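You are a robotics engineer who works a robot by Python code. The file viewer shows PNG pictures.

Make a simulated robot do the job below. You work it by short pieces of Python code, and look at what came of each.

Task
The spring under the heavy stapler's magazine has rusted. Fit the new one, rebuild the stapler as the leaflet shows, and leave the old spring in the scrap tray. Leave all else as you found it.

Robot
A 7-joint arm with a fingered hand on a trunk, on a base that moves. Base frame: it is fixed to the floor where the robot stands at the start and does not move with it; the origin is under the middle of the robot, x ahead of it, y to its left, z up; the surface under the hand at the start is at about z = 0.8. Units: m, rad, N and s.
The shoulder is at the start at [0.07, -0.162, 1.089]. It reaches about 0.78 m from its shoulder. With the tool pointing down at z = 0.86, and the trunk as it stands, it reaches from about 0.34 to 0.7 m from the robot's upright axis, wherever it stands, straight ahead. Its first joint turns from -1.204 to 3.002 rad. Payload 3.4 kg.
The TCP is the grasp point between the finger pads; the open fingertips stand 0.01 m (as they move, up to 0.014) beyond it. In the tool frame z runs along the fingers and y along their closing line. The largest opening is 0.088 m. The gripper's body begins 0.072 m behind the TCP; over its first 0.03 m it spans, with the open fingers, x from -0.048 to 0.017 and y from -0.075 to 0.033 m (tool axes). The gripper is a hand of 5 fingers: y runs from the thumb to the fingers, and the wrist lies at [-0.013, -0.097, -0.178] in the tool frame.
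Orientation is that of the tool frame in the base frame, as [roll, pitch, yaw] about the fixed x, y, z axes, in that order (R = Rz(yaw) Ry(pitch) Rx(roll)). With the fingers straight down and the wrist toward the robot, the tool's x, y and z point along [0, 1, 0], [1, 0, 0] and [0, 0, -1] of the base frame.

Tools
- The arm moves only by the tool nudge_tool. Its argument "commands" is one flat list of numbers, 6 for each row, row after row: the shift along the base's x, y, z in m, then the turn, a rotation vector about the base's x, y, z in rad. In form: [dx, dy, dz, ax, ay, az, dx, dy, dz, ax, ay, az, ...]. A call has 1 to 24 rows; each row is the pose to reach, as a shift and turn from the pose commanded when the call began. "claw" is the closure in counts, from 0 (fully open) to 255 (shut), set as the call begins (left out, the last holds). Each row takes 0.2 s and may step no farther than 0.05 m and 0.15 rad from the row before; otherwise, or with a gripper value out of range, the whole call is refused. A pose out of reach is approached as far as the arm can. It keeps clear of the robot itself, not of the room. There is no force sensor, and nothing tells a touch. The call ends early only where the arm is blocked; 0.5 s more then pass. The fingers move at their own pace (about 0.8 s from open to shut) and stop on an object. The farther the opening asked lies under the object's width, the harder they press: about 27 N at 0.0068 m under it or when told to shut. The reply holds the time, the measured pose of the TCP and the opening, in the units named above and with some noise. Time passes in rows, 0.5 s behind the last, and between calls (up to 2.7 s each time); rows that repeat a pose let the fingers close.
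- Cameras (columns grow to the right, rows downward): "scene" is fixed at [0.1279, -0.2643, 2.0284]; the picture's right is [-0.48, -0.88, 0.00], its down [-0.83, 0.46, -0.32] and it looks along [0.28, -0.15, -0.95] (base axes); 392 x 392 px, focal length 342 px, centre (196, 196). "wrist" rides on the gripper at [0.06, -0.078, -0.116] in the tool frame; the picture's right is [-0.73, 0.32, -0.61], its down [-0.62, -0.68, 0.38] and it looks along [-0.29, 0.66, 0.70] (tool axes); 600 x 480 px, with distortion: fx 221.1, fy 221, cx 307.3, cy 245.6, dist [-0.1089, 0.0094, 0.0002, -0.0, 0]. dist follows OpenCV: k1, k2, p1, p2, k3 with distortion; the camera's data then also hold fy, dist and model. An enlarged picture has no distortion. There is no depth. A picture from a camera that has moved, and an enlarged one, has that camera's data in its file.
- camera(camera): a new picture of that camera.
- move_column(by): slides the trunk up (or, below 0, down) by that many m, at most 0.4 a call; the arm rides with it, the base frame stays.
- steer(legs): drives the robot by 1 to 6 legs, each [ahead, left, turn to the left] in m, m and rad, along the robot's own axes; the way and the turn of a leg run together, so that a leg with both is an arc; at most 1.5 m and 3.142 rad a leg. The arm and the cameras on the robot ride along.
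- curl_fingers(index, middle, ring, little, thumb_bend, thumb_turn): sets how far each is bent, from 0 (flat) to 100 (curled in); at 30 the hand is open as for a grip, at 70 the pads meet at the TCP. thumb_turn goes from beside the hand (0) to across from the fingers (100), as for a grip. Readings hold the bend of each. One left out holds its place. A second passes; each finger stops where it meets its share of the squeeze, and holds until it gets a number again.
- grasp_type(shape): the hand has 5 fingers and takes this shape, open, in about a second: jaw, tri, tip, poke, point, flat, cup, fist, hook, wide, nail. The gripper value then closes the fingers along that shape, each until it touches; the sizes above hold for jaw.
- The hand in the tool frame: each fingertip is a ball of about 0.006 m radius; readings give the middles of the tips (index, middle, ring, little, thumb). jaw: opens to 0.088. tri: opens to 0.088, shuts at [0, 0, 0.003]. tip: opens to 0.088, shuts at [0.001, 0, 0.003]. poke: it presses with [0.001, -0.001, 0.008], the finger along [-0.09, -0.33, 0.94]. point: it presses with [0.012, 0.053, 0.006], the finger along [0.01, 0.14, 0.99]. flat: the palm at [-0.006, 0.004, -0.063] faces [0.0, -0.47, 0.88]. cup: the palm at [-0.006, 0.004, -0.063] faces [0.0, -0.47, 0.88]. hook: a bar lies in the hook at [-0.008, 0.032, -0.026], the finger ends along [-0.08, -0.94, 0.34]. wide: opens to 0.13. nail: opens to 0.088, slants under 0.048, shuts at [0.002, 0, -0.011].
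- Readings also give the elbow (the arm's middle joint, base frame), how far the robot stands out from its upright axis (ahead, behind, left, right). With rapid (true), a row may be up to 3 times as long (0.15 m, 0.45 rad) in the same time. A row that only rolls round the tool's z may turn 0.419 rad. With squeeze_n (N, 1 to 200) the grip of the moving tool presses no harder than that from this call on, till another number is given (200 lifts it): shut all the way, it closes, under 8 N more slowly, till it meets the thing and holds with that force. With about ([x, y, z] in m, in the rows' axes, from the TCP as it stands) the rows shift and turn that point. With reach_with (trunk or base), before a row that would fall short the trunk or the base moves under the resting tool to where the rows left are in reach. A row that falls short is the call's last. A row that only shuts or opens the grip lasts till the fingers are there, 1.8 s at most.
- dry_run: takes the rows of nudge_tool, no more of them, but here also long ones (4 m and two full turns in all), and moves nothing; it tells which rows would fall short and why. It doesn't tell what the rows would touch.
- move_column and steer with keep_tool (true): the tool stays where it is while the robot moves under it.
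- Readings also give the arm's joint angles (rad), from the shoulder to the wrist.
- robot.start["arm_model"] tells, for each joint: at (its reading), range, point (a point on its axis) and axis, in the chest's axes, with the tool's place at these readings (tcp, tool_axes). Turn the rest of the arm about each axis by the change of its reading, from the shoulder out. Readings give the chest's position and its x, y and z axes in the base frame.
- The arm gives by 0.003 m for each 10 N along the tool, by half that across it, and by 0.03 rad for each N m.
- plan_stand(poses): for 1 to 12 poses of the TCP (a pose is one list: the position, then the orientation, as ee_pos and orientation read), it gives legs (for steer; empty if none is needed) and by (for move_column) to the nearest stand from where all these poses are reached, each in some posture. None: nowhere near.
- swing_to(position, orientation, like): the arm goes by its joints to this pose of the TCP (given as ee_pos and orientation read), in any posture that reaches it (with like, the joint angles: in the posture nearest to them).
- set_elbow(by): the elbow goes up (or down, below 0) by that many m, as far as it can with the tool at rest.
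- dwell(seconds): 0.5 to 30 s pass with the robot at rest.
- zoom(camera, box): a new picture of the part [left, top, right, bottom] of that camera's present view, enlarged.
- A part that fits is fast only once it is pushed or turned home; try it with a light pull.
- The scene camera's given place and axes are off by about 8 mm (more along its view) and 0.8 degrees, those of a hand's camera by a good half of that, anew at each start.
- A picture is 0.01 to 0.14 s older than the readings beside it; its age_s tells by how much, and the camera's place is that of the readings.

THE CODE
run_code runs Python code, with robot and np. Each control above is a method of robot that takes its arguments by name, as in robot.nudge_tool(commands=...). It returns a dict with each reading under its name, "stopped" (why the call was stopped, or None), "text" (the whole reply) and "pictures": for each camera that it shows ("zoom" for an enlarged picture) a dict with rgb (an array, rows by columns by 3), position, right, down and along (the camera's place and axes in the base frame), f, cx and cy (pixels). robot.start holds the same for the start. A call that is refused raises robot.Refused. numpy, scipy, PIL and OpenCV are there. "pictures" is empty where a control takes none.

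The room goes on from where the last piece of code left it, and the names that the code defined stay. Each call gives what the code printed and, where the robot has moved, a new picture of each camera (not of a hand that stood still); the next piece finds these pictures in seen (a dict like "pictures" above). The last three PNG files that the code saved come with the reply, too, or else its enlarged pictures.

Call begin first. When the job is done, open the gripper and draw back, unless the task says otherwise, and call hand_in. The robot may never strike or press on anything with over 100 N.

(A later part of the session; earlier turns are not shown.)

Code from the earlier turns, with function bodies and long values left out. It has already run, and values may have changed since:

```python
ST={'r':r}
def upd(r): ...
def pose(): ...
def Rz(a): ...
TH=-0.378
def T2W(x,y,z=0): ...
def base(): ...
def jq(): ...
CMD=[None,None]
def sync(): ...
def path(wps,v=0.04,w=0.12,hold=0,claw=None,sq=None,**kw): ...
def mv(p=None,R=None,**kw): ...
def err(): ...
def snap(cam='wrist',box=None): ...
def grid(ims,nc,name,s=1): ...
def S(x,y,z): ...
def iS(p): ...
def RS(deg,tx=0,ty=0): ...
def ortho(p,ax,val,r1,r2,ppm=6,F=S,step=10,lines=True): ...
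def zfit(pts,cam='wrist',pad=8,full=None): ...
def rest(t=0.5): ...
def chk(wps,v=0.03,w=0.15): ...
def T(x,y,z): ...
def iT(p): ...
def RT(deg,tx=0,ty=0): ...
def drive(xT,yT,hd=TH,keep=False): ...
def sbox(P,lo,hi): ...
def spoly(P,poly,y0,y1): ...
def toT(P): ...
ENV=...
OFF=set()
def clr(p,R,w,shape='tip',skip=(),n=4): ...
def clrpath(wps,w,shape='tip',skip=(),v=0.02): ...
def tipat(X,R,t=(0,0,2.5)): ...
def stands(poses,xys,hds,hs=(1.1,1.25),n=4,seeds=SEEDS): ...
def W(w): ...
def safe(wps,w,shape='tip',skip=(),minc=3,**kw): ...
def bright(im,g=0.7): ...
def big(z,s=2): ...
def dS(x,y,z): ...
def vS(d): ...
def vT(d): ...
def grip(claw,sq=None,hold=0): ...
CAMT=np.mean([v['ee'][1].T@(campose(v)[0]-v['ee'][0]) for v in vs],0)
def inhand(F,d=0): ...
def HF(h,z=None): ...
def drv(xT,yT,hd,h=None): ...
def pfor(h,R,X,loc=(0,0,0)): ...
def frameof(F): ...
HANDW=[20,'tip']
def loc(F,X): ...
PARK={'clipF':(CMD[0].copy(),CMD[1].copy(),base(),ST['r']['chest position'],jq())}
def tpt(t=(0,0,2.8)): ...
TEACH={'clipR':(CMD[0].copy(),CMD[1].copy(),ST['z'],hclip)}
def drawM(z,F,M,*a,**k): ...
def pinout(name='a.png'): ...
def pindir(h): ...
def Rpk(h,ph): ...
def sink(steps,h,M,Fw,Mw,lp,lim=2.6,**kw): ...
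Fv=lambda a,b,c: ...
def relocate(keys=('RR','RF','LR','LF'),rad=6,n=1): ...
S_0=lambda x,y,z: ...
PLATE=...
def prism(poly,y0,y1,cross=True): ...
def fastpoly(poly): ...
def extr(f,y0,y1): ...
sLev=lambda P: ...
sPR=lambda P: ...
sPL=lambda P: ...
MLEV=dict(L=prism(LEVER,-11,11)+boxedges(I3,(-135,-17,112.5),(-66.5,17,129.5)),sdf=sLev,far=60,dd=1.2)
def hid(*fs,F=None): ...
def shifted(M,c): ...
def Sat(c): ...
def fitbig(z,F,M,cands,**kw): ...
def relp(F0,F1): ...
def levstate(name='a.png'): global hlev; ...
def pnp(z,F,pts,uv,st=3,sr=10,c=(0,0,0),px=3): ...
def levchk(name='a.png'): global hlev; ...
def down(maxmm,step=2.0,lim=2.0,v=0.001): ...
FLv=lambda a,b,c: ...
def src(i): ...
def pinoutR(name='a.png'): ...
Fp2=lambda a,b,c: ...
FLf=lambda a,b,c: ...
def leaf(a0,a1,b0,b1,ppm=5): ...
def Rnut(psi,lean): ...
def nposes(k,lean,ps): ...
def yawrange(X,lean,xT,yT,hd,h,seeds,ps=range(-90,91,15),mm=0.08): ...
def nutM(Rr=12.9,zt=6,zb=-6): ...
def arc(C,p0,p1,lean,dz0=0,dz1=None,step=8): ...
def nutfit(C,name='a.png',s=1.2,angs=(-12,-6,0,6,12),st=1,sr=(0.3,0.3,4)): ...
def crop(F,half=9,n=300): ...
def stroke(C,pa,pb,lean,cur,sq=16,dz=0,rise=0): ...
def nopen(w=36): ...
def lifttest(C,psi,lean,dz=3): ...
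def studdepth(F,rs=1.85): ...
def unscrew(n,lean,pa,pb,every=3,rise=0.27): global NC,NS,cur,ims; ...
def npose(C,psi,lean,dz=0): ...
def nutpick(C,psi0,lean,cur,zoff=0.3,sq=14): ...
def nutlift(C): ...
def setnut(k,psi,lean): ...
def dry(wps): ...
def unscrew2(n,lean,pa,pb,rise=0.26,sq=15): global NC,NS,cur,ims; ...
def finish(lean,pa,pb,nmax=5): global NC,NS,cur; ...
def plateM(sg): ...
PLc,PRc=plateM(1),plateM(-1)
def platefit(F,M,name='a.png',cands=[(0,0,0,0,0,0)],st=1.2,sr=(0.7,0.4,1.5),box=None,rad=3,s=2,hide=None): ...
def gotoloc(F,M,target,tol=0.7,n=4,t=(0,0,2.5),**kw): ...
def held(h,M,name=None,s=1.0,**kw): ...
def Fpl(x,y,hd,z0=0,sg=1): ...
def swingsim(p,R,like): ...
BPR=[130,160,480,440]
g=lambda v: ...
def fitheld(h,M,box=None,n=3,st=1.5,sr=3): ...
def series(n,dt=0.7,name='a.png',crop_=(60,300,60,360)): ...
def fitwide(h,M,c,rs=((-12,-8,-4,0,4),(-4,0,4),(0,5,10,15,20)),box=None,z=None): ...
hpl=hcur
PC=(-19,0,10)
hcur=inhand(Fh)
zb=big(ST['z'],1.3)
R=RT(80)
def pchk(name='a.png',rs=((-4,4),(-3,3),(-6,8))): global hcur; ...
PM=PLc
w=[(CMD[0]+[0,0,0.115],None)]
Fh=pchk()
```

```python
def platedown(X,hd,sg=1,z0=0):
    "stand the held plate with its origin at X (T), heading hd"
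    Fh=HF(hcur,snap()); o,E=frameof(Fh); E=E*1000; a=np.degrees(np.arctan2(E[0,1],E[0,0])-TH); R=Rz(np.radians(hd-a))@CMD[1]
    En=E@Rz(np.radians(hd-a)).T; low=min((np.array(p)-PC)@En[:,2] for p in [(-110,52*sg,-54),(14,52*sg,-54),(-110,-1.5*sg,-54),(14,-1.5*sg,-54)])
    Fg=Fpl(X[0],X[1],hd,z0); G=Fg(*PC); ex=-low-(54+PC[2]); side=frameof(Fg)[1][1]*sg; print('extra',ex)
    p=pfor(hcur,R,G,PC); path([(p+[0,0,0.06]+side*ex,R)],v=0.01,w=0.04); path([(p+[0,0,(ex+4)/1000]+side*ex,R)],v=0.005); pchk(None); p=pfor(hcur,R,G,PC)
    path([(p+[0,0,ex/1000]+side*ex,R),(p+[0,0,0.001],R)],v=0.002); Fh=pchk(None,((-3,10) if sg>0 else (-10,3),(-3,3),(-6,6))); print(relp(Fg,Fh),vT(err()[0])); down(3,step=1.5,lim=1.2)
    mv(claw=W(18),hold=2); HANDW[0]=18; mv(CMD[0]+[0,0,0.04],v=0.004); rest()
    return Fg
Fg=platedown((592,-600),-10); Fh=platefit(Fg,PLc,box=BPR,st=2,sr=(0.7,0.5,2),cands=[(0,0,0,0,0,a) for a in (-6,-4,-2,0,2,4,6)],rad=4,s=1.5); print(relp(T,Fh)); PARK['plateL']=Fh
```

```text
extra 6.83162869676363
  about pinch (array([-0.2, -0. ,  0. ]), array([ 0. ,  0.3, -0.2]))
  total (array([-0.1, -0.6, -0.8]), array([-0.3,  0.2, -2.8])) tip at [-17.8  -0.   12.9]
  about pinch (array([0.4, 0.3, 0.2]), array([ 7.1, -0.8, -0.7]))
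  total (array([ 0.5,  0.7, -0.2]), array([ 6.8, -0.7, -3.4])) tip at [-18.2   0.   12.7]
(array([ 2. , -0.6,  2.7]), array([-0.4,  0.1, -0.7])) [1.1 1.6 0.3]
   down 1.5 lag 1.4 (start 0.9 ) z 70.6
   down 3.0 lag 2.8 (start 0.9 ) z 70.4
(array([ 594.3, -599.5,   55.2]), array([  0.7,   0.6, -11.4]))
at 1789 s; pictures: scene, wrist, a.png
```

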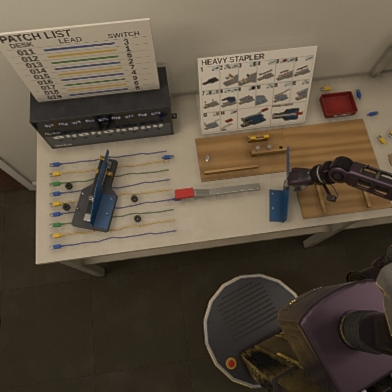

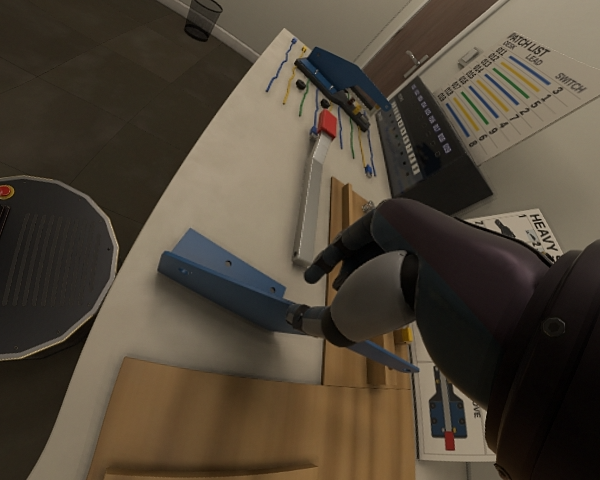

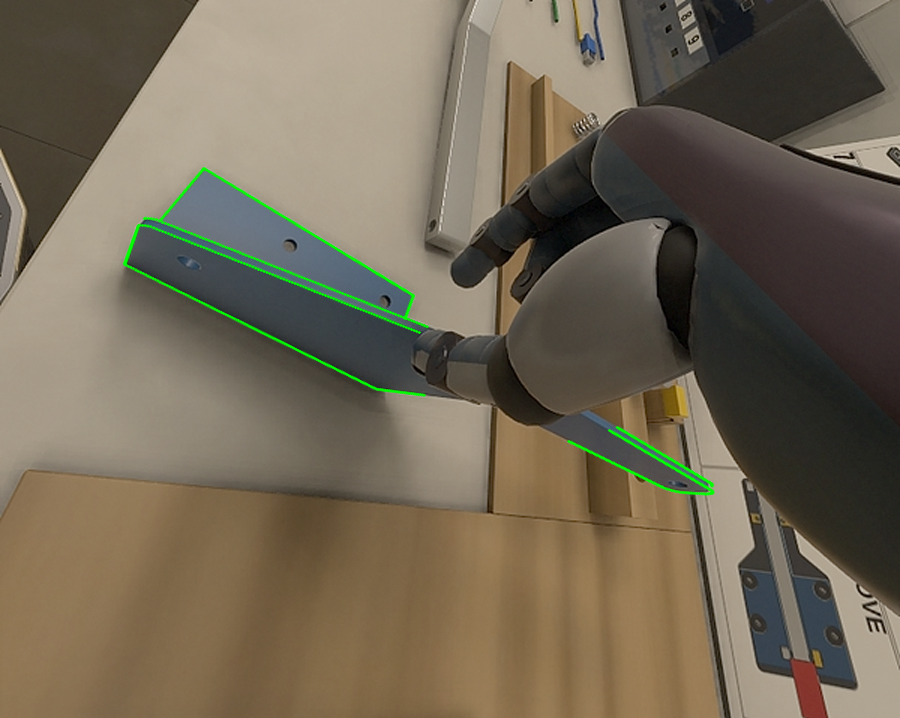

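```python
def envM(F,M):
    o,E=frameof(F); Ei=np.linalg.inv(E); o0,E0=frameof(S)
    return lambda P:M['sdf'](((o0+P@E0)-o)@Ei)
ENV['pkL']=envM(PARK['plateL'],PLc); ENV['pkLev']=envM(lambda a,b,c:FLv(a+2,b,c),MLEV)
safe([(CMD[0]+[0,0,0.11],None)],18)
drv(0.165,0.0,15,1.28); print(jq(),iT(pose()[0]))
R=RS(90); print(clr(tipat(S(21,-13.5,85),R),R,14,n=5))
w=[(tipat(S(21,-13.5,200),R),R),(tipat(S(21,-13.5,122),R),R)]; print(chk(w)); safe(w,14,claw=W(14)); HANDW[0]=14; rest()
FR0=Sat((30,-13.5,70)); Fh=platefit(FR0,PRc,box=BPR,cands=[(0,0,0,0,0,a) for a in (-2,-1,0,1)]); print(relp(S,Fh),loc(Fh,tpt())); FRa=Fh
```

```text
base [ 0.1489 -0.0589 -0.115 ] T [0.1601 0.0002]
[ 0.576  1.328 -0.742  2.051  1.545 -0.922 -0.377] [ 617.731  -127.9515  219.8   ]
[(2.8, 'index', 'mag'), (3.7, 'middle', 'plateR'), (5.5, 'index', 'plateR'), (5.5, 'thumb', 'plateR'), (6.0, 'ring', 'plateR')]
(0.389, 1.058, array([ 0.98,  0.69, -1.34,  1.66,  1.15, -0.81, -0.06]))
Traceback (most recent call last):
  File "code196", line 9, in <module>
    w=[(tipat(S(21,-13.5,200),R),R),(tipat(S(21,-13.5,122),R),R)]; print(chk(w)); safe(w,14,claw=W(14)); HANDW[0]=14; rest()
                                                                                  ~~~~^^^^^^^^^^^^^^^^^
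  File "code38", line 17, in safe
    if c[0]<0.02 or c[1]<0.9 or k[0]<minc: raise Exception('unsafe %s %s'%(c,k))
                                           ^^^^^^^^^^^^^^^^^^^^^^^^^^^^^^^^^^^^^
Exception: unsafe (0.389, 1.058, array([ 0.98,  0.69, -1.34,  1.66,  1.15, -0.81, -0.06])) (-4.1, 'wrist', 'pkLev')
at 1795 s; pictures: scene, wrist
```

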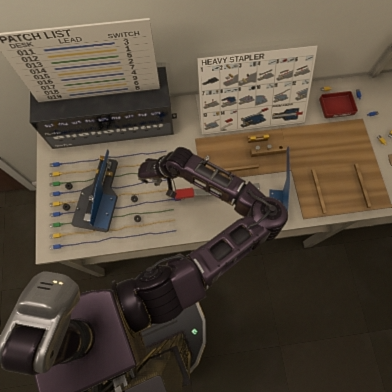

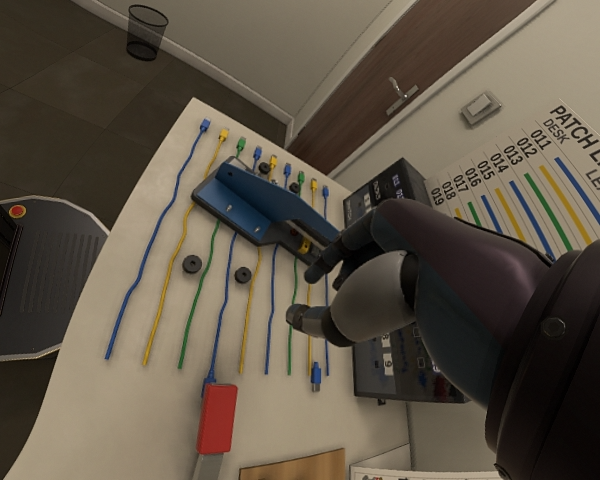

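```python
def envP(F,sg):
    o,E=frameof(F); Ei=np.linalg.inv(E); o0,E0=frameof(S); f=ENV['plateL' if sg>0 else 'plateR']
    def g(P):
        Q=((o0+P@E0)-o)@Ei+[30,13.5*sg,70]
        return np.minimum(spoly(Q,PLATE,13.5*sg-1.5,13.5*sg+1.5),sbox(Q,(-80,min(12*sg,65*sg),16),(44,max(12*sg,65*sg),20)))
    return g
ENV['pkL']=envP(PARK['plateL'],1); ENV['pkLev']=lambda P:np.minimum(sbox(toT(P),(615,-270,0),(651,-188,50)),sbox(toT(P),(621,-516,0),(645,-260,32)))
safe(w,14,claw=W(14)); HANDW[0]=14; rest()
FR0=Sat((30,-13.5,70)); Fh=platefit(FR0,PRc,box=BPR,cands=[(0,0,0,0,0,a) for a in (-2,-1,0,1)]); print(relp(S,Fh),loc(Fh,tpt())); FRa=Fh
```

```text
(array([ 29.5, -14.7,  73. ]), array([ 0.3,  0.6, -0.3])) [-8.3906  3.2782 47.8613]
at 1798 s; pictures: scene, wrist, a.png
```

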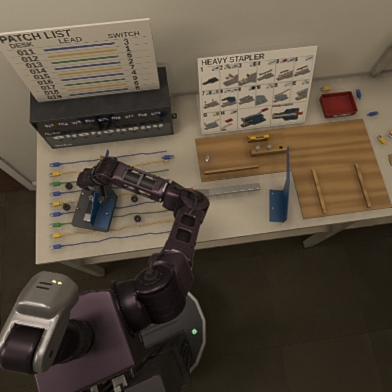

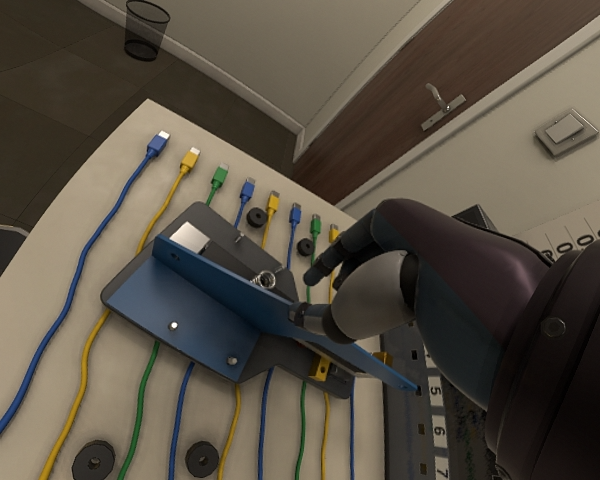

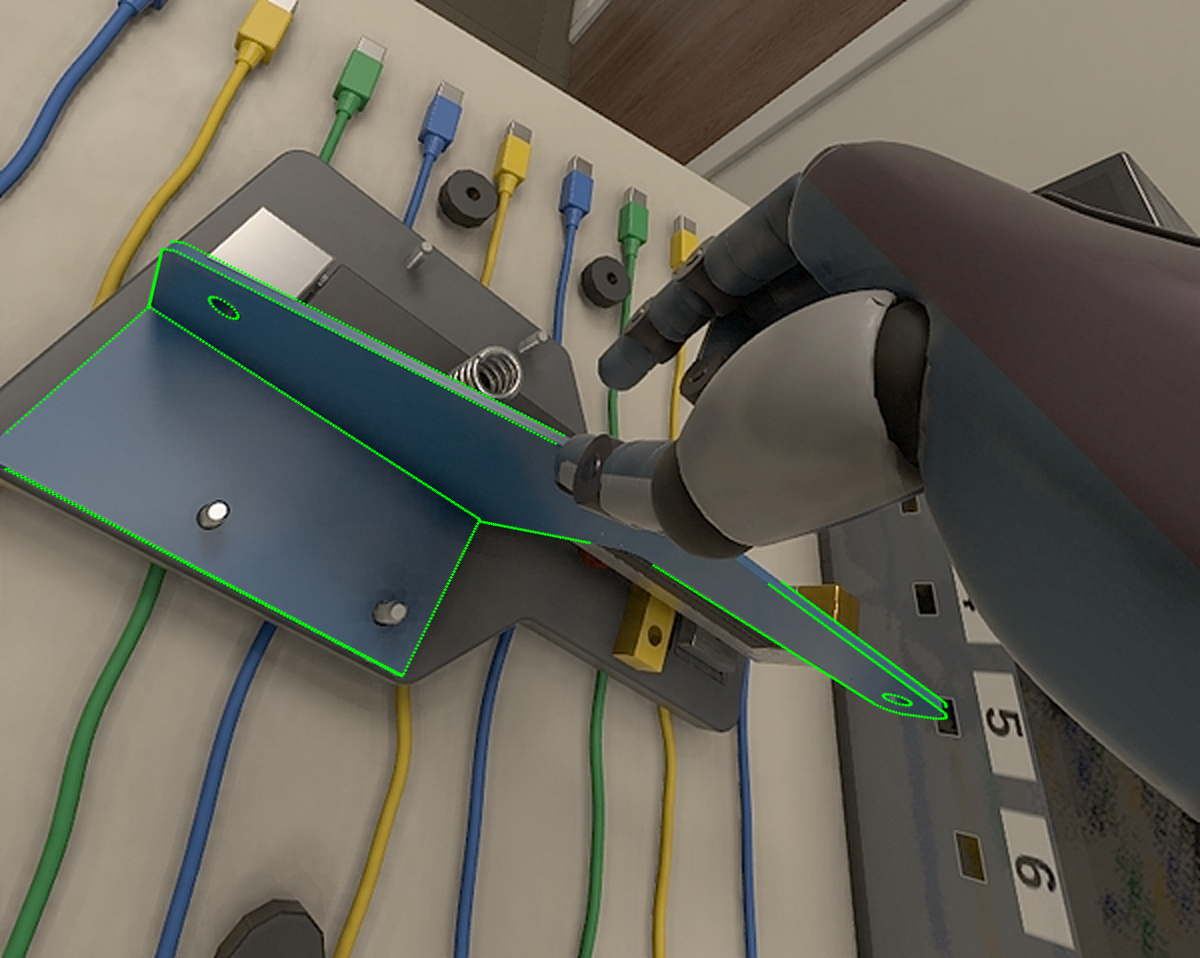

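```python
mv(CMD[0],RS(84)); BPR=[100,170,450,450]; BPL=BPR
Fh=gotoloc(FRa,PRc,(-7.5,-0.5,38),n=2,box=BPR,name=None); Fh=gotoloc(FRa,PRc,(-7.5,-0.3,14.5),n=3,box=BPR,name='b.png',tol=1,s=1.3); print(vS(err()[0]))
grip(255,sq=16,hold=1); HANDW[0]=2; Fh=platefit(FRa,PRc,None,box=BPR); print(relp(FRa,Fh),loc(Fh,tpt())); hpl=hcur=inhand(Fh); PM=PRc; PC=(-7.5,0,14.5)
TEACH['plateR']=(CMD[0].copy(),CMD[1].copy(),ST['z'],hpl,base(),ST['r']['chest position'],jq())
ims=[]
for dz in (3,4,4,4):
    mv(CMD[0]+[0,0,dz/1000],v=0.001); Fh=pchk(None,((-4,4),(-4,4),(-3,3))); print('   S',relp(S,Fh),vS(err()[0])); ims.append(ST['zb']['rgb'])
    if vS(err()[0])[2]<-3.5: break
grid(ims,2,'a.png')
```

```text
at [-7.2  3.7 46.4] (array([ 30.1, -14.7,  73.5]), array([ 0.4, -0. , -0.5]))
  at [-7.9 -1.5 40. ] (array([ 29.4, -15.5,  72. ]), array([ 0.4,  0.2, -0.4]))
  at [-7.9 -1.5 40.1] (array([ 29.4, -15.5,  72. ]), array([ 0.4,  0.2, -0.4]))
  at [-6.4 -0.8 14.7] (array([ 29.8, -16.1,  73.4]), array([ 0.7, -0.2, -0.7]))
  at [-7.4 -0.5 14. ] (array([ 30.5, -16. ,  73.8]), array([ 0.7, -0.3, -0.7]))
[ 2.3  0.6 -0.7]
grip 0.0002 [70.0, 100.0, 100.0, 100.0, 71.0, 100.0] [[0.0008, 0.0053, 0.0032], [-0.0073, -0.0031, -0.0476], [-0.0004, -0.005, 0.0004]]
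(array([ 1.4, -2.6,  2.1]), array([ 1.4, -0.8,  0. ])) [-7.7537  0.7459 12.5619]
  about pinch (array([-0.6, -0.2,  0.3]), array([ 0.1, -0.8, -0.6]))
  total (array([-0.4, -0.3,  0.4]), array([ 0.1, -0.8, -0.6])) tip at [-7.2  1.  12.2]
   S (array([ 29.4, -16.4,  77.8]), array([ 1.8, -0.9, -0.8])) [ 1.9 -0.7  0.9]
  about pinch (array([ 0.2, -0. ,  0.1]), array([-0.3, -0.2,  0.1]))
  total (array([-0.2, -0.4,  0.6]), array([-0.3, -1.1, -0.5])) tip at [-7.4  1.  12.1]
   S (array([ 29.5, -16.7,  82.2]), array([ 1.5, -1.2, -0.6])) [ 0.4 -0.8 -0.2]
  about pinch (array([ 0. , -0. , -0.1]), array([-0.2,  0.1, -0.1]))
  total (array([-0.2, -0.5,  0.5]), array([-0.5, -0.9, -0.5])) tip at [-7.4  1.1 12.2]
   S (array([ 29.5, -18.1,  86.5]), array([ 1.3, -1. , -0.7])) [-0.1  0.7 -0.7]
  about pinch (array([-0.1,  0.1, -0. ]), array([-0.2,  0.3,  0.9]))
  total (array([-0.3, -0.3,  0.4]), array([-0.7, -0.6,  0.3])) tip at [-7.3  1.  12.2]
   S (array([ 30.2, -15.7,  91.4]), array([ 1.2, -0.8,  0.2])) [ 1.7 -0.1 -0.4]
at 1809 s; pictures: scene, wrist, b.png, a.png
```

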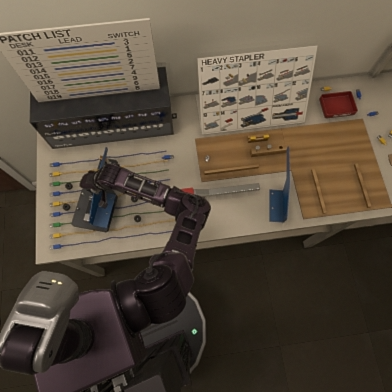

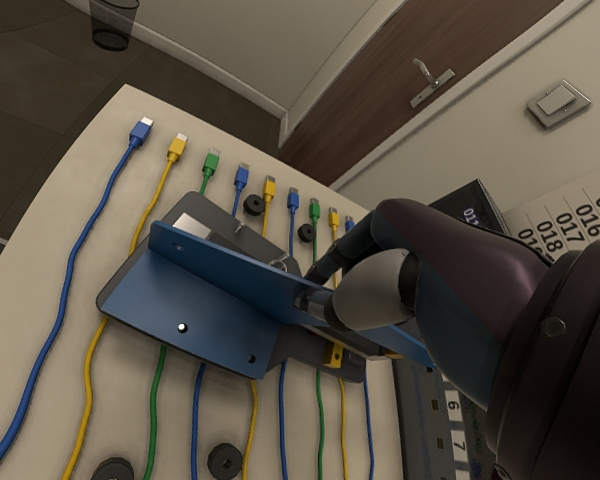

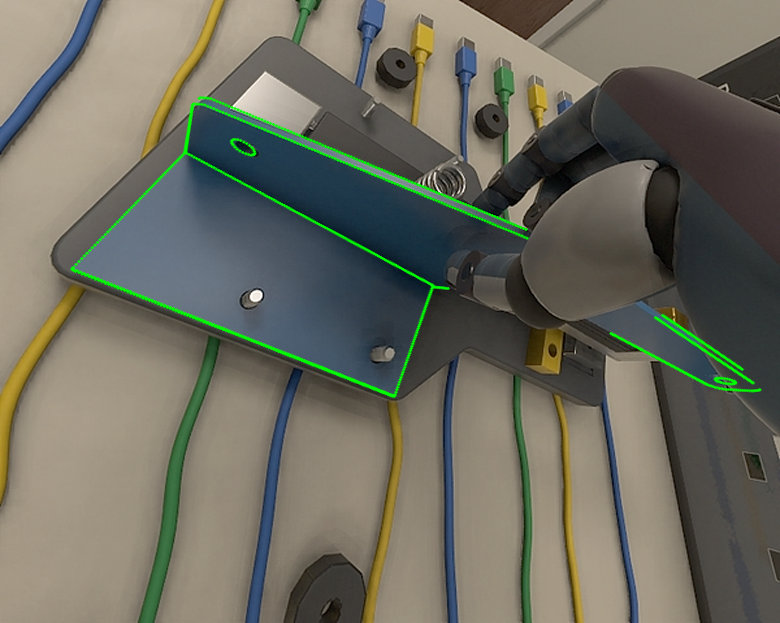

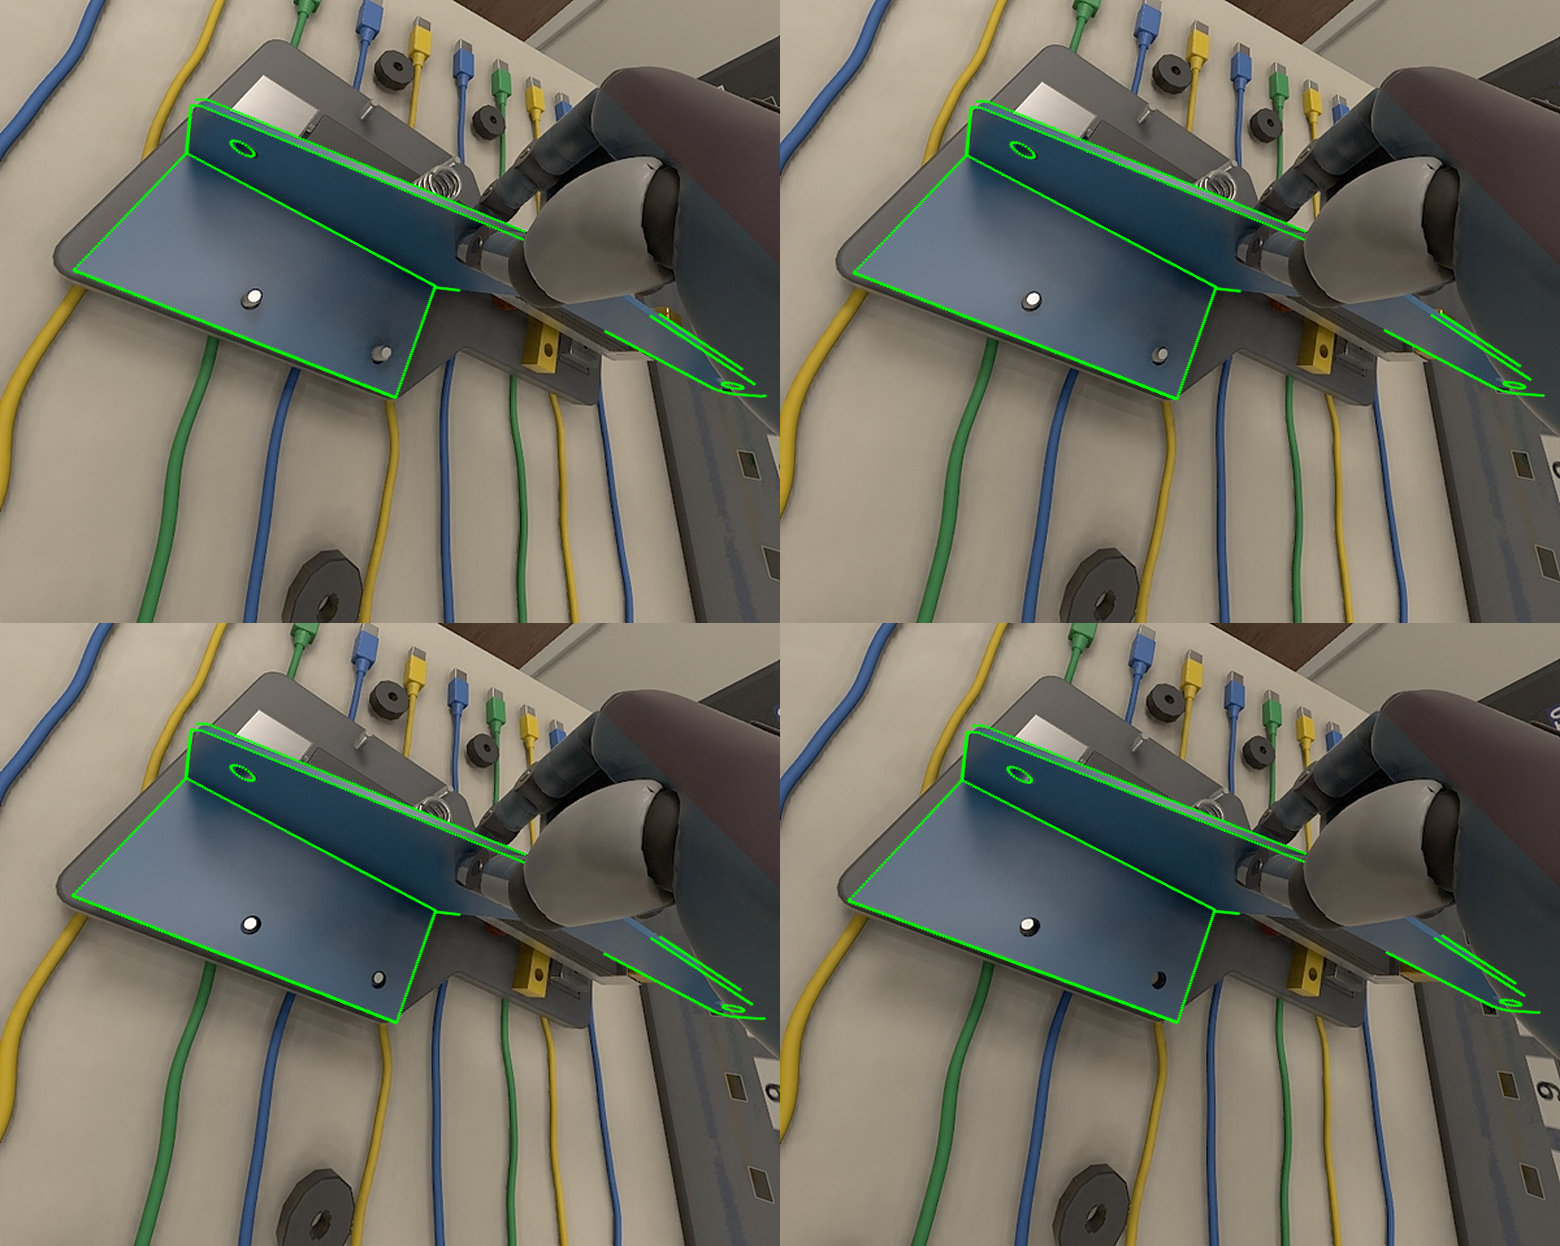

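```python
TEACH['plateRtip']=(CMD[0].copy(),ST['z']); OFF.add('plateR')
path([(CMD[0]+dS(0,-0.5,6),None),(CMD[0]+dS(0,-25,14),None)],v=0.002); Fh=pchk(None,((-6,6),(-6,4),(-6,8)))
w=[(CMD[0]+dS(0,-70,45),None),(T(590,-170,165),RS(60)),(T(578,-320,165),RT(-4))]; print(chk(w),dry(w)[:120])
path(w[:1],v=0.008); Fh=pchk('a.png',((-6,6),(-6,4),(-6,8))); series(4,name='b.png')
```

```text
about pinch (array([-0.6,  0.2, -0.3]), array([ 0.2, -3.4,  0.1]))
  total (array([-0. , -0.1,  0.6]), array([-0.5, -4. ,  0.5])) tip at [-6.9  0.8 12.5]
(0.289, 1.068, array([ 0.46,  1.82, -1.26,  2.19,  0.28, -0.59,  1.65])) every row is in reach
fingertips at the last pose, as now bent (base frame): [[0.425, -0.512, 0.962], [0.415, -0.517, 1.
  about pinch (array([ 0.1, -0.1,  0.2]), array([-0.1, -0.1, -0.1]))
  total (array([ 0. , -0.2,  0.8]), array([-0.6, -4.1,  0.4])) tip at [-6.9  0.9 12.3]
0 128 15 80 [[1.0, 5.0, 3.8], [-6.3, -1.6, -49.6], [0.4, -4.7, 1.8]]
at 1818 s; pictures: scene, wrist, a.png, b.png
```

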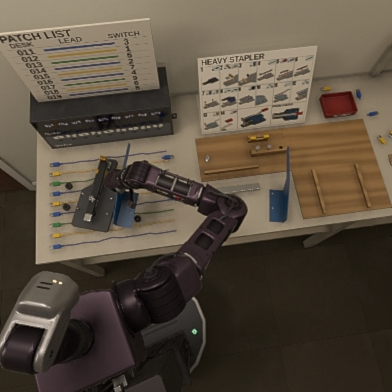

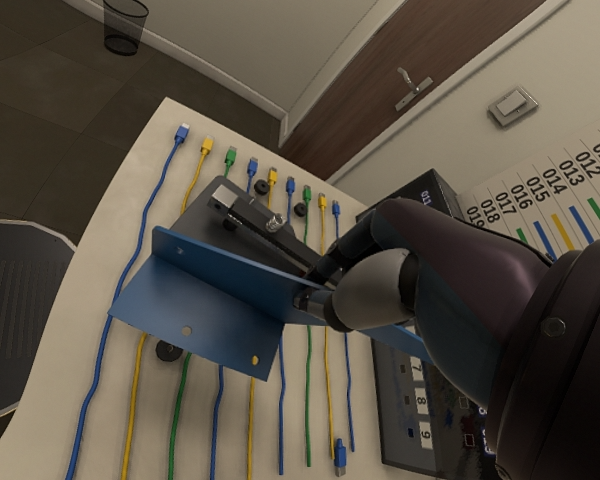

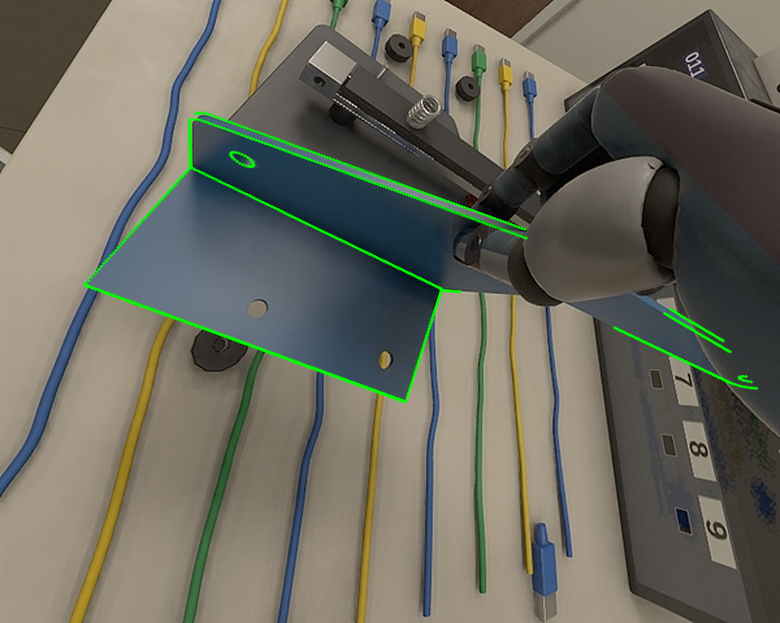

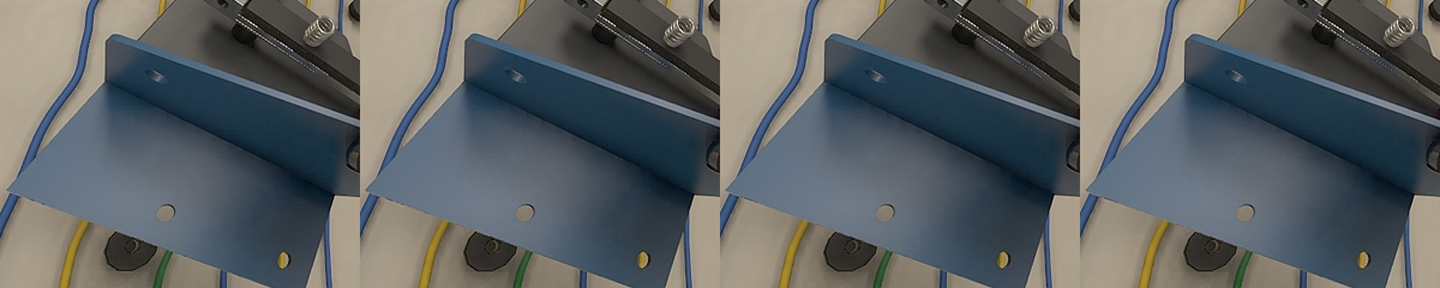

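```python
def platedown(X,hd,sg=1,z0=0):
    Fh=HF(hcur,snap()); o,E=frameof(Fh); E=E*1000; a=np.degrees(np.arctan2(E[0,1],E[0,0])-TH); R=Rz(np.radians(hd-a))@CMD[1]
    En=E@Rz(np.radians(hd-a)).T; cs=[(-110,52*sg,-54),(14,52*sg,-54),(-110,-1.5*sg,-54),(14,-1.5*sg,-54)]; c=min(cs,key=lambda p:np.array(p)@En[:,2])
    Fg=Fpl(X[0],X[1],hd,z0); p1=pfor(hcur,R,Fg(*c),c); print('corner',c,'extra',vT(p1-pfor(hcur,R,Fg(*PC),PC)))
    path([(p1+[0,0,0.05],R)],v=0.01,w=0.04); path([(p1+[0,0,0.005],R)],v=0.005); pchk(None); p1=pfor(hcur,R,Fg(*c),c); p=pfor(hcur,R,Fg(*PC),PC)
    path([(p1+[0,0,0.001],R),(p+[0,0,0.002],R)],v=0.002); Fh=pchk(None,((-7,7),(-6,6),(-4,4))); print(relp(Fg,Fh),vT(err()[0])); down(4.5,step=1.5,lim=1.2)
    mv(claw=W(16),hold=2); HANDW[0]=16; mv(CMD[0]+[0,0,0.04],v=0.004); rest()
    return Fg
path(w[1:],v=0.01,w=0.05); pchk(None); print(jq())
Fg=platedown((575,-330),-90,-1); Fh=platefit(Fg,PRc,box=BPR,st=2,sr=(0.7,0.5,2),cands=[(0,0,0,0,0,a) for a in (-4,-2,0,2,4)],rad=4,s=1.5); print(relp(T,Fh)); PARK['plateR']=Fh; ENV['pkR']=envP(Fh,-1); PARK['plateRhand']=(CMD[0].copy(),CMD[1].copy(),base(),ST['r']['chest position'],jq())
```

```text
about pinch (array([ 0.2,  0.7, -0.5]), array([-0.1, -1.5,  2.1]))
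  total (array([0.7, 0.7, 0.6]), array([-0.8, -5.6,  2.5])) tip at [-7.2  0.2 12.8]
[ 0.328  1.824 -1.152  2.197  0.232 -0.593  1.726]
corner (-110, -52, -54) extra [-1.   7.5 10.7]
  about pinch (array([-0.8, -0.1,  0.2]), array([-0.3, -0.8, -2.1]))
  total (array([0. , 0.2, 0.9]), array([-1. , -6.4,  0.4])) tip at [-6.4  0.4 12.5]
  about pinch (array([ 1. , -0.2,  0.5]), array([-1. ,  6.4,  0.3]))
  total (array([-0.6, -0.2,  0.5]), array([-2. ,  0. ,  0.6])) tip at [-7.1  0.6 12. ]
(array([ 1.7, -0.1,  1.5]), array([-0. ,  0. , -1.6])) [ 0.9 -1.3 -0.5]
   down 1.5 lag 0.7 (start -0.8 ) z 70.6
(array([ 575.1, -332.4,   56.4]), array([  0.9,   0.4, -91.5]))
at 1838 s; pictures: scene, wrist, a.png
```

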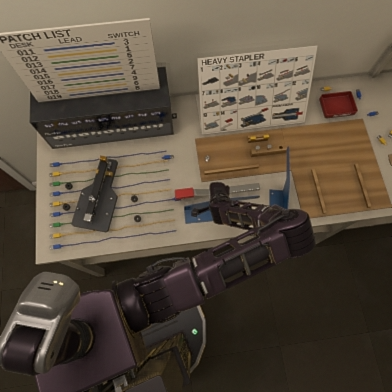

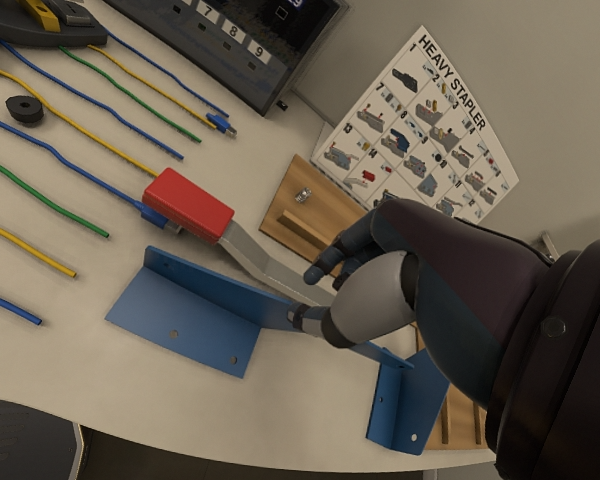

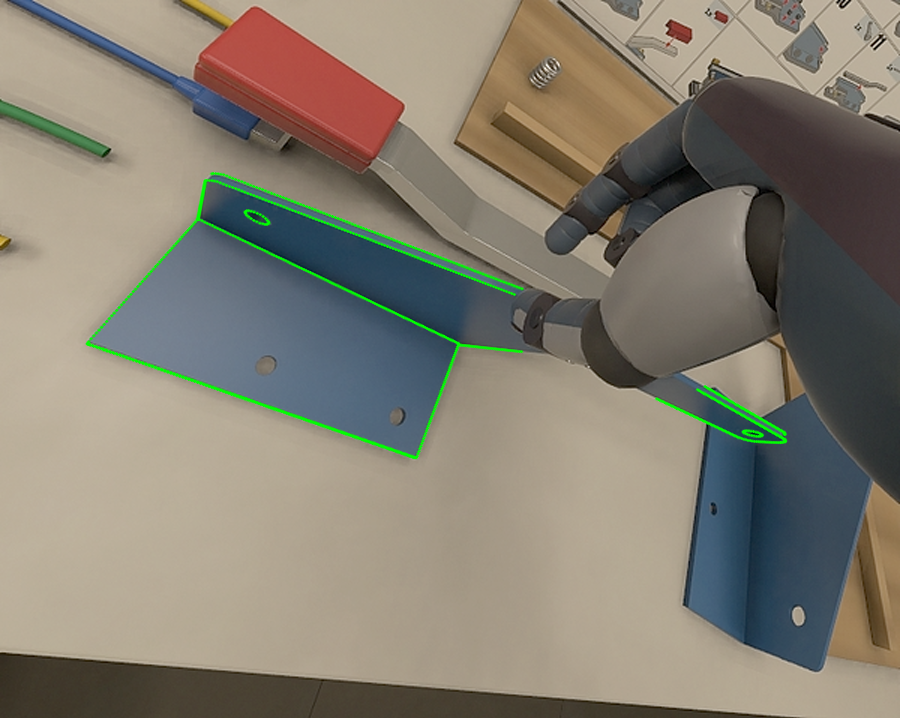

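```python
w=[(CMD[0]+[0,0,0.07],None),(T(620,-120,190),RS(70)),(S(70,-10,150),RS(90))]; print(chk(w)); safe(w,16); rest()
f=snap(); MV=[zfit([S(-80,-12,20),S(170,12,90),S(-80,12,70),S(170,-12,20)],full=f,pad=6)]
R=RS(90,45); w=[(S(100,-70,105),R)]; print(chk(w),clrpath(w,16),iS(w[0][0]+R@CAMT)); safe(w,16); rest()
f=snap(); MV.append(zfit([S(-80,-12,15),S(60,12,90),S(-80,12,70),S(60,-12,15)],full=f,pad=4))
grid([bright(MV[0]['rgb'])],1,'a.png',2); grid([bright(MV[1]['rgb'])],1,'b.png',2)
```

```text
(0.26, 1.067, array([ 0.97,  0.64, -1.15,  1.49,  1.28, -0.94, -0.3 ]))
(0.427, 0.955, array([ 0.33,  0.48, -0.24,  1.13,  2.04, -0.99, -1.67])) (57.0, 'wrist', 'leaflet') [  38.9166 -200.9376  133.22  ]
at 1845 s; pictures: scene, wrist, a.png, b.png
```

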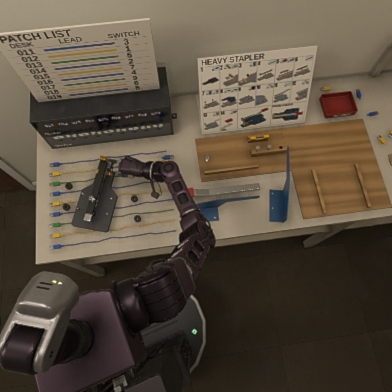

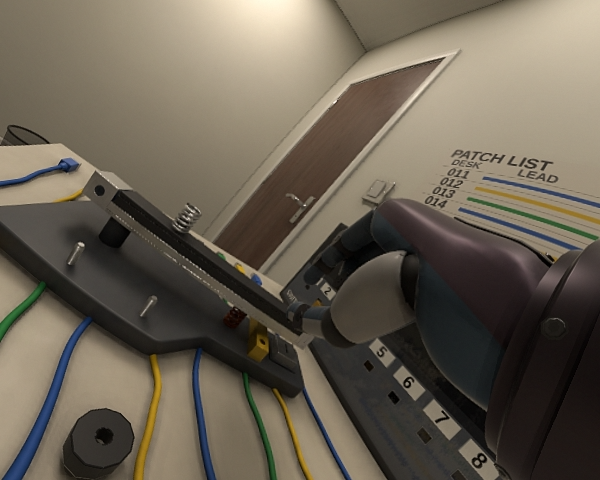

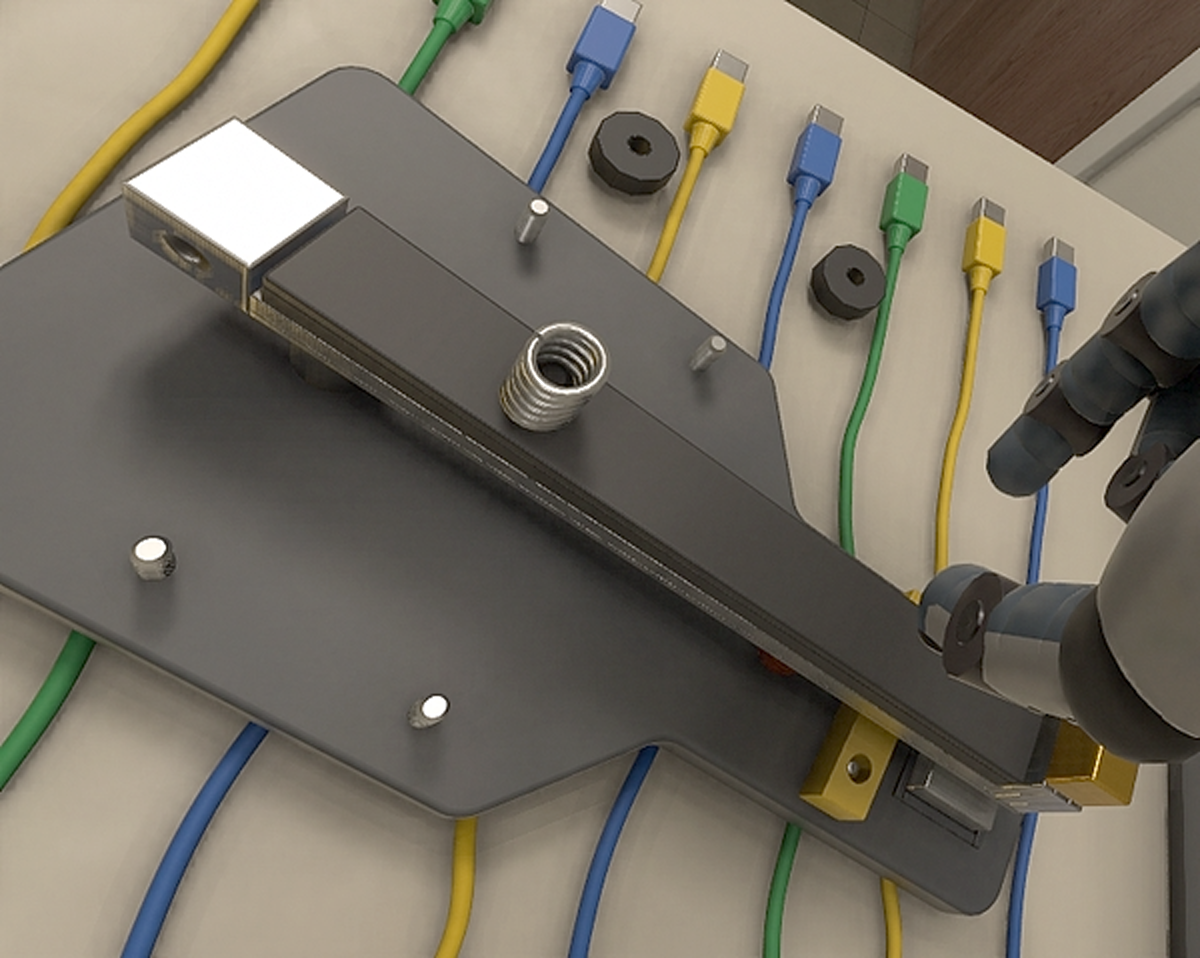

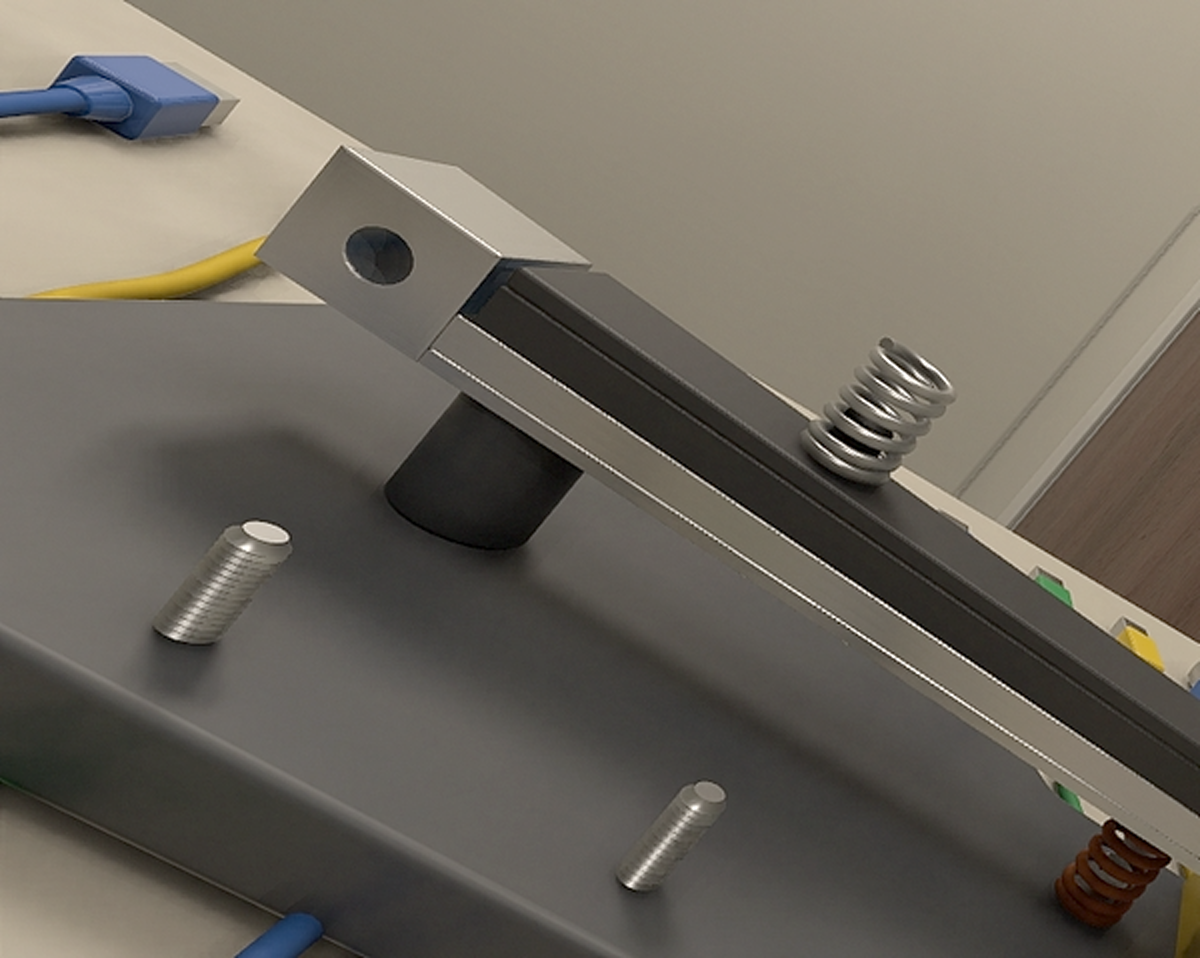

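```python
MV.append(zfit([S(60,-12,15),S(190,12,90),S(60,12,70),S(190,-12,15)],full=f,pad=2))
a=ortho(MV[1],'y',-11,(-80,70),(10,95),8,S,10); b=ortho(MV[2],'y',-11,(50,200),(10,95),8,S,10); grid([a,b],1,'a.png')
grid([ortho(MV[0],'z',62,(-85,125),(-30,30),7,S,10),ortho(MV[0],'z',16,(-100,200),(-80,80),4.9,S,10)],1,'b.png')
```

```text
at 1845 s; pictures: a.png, b.png
```

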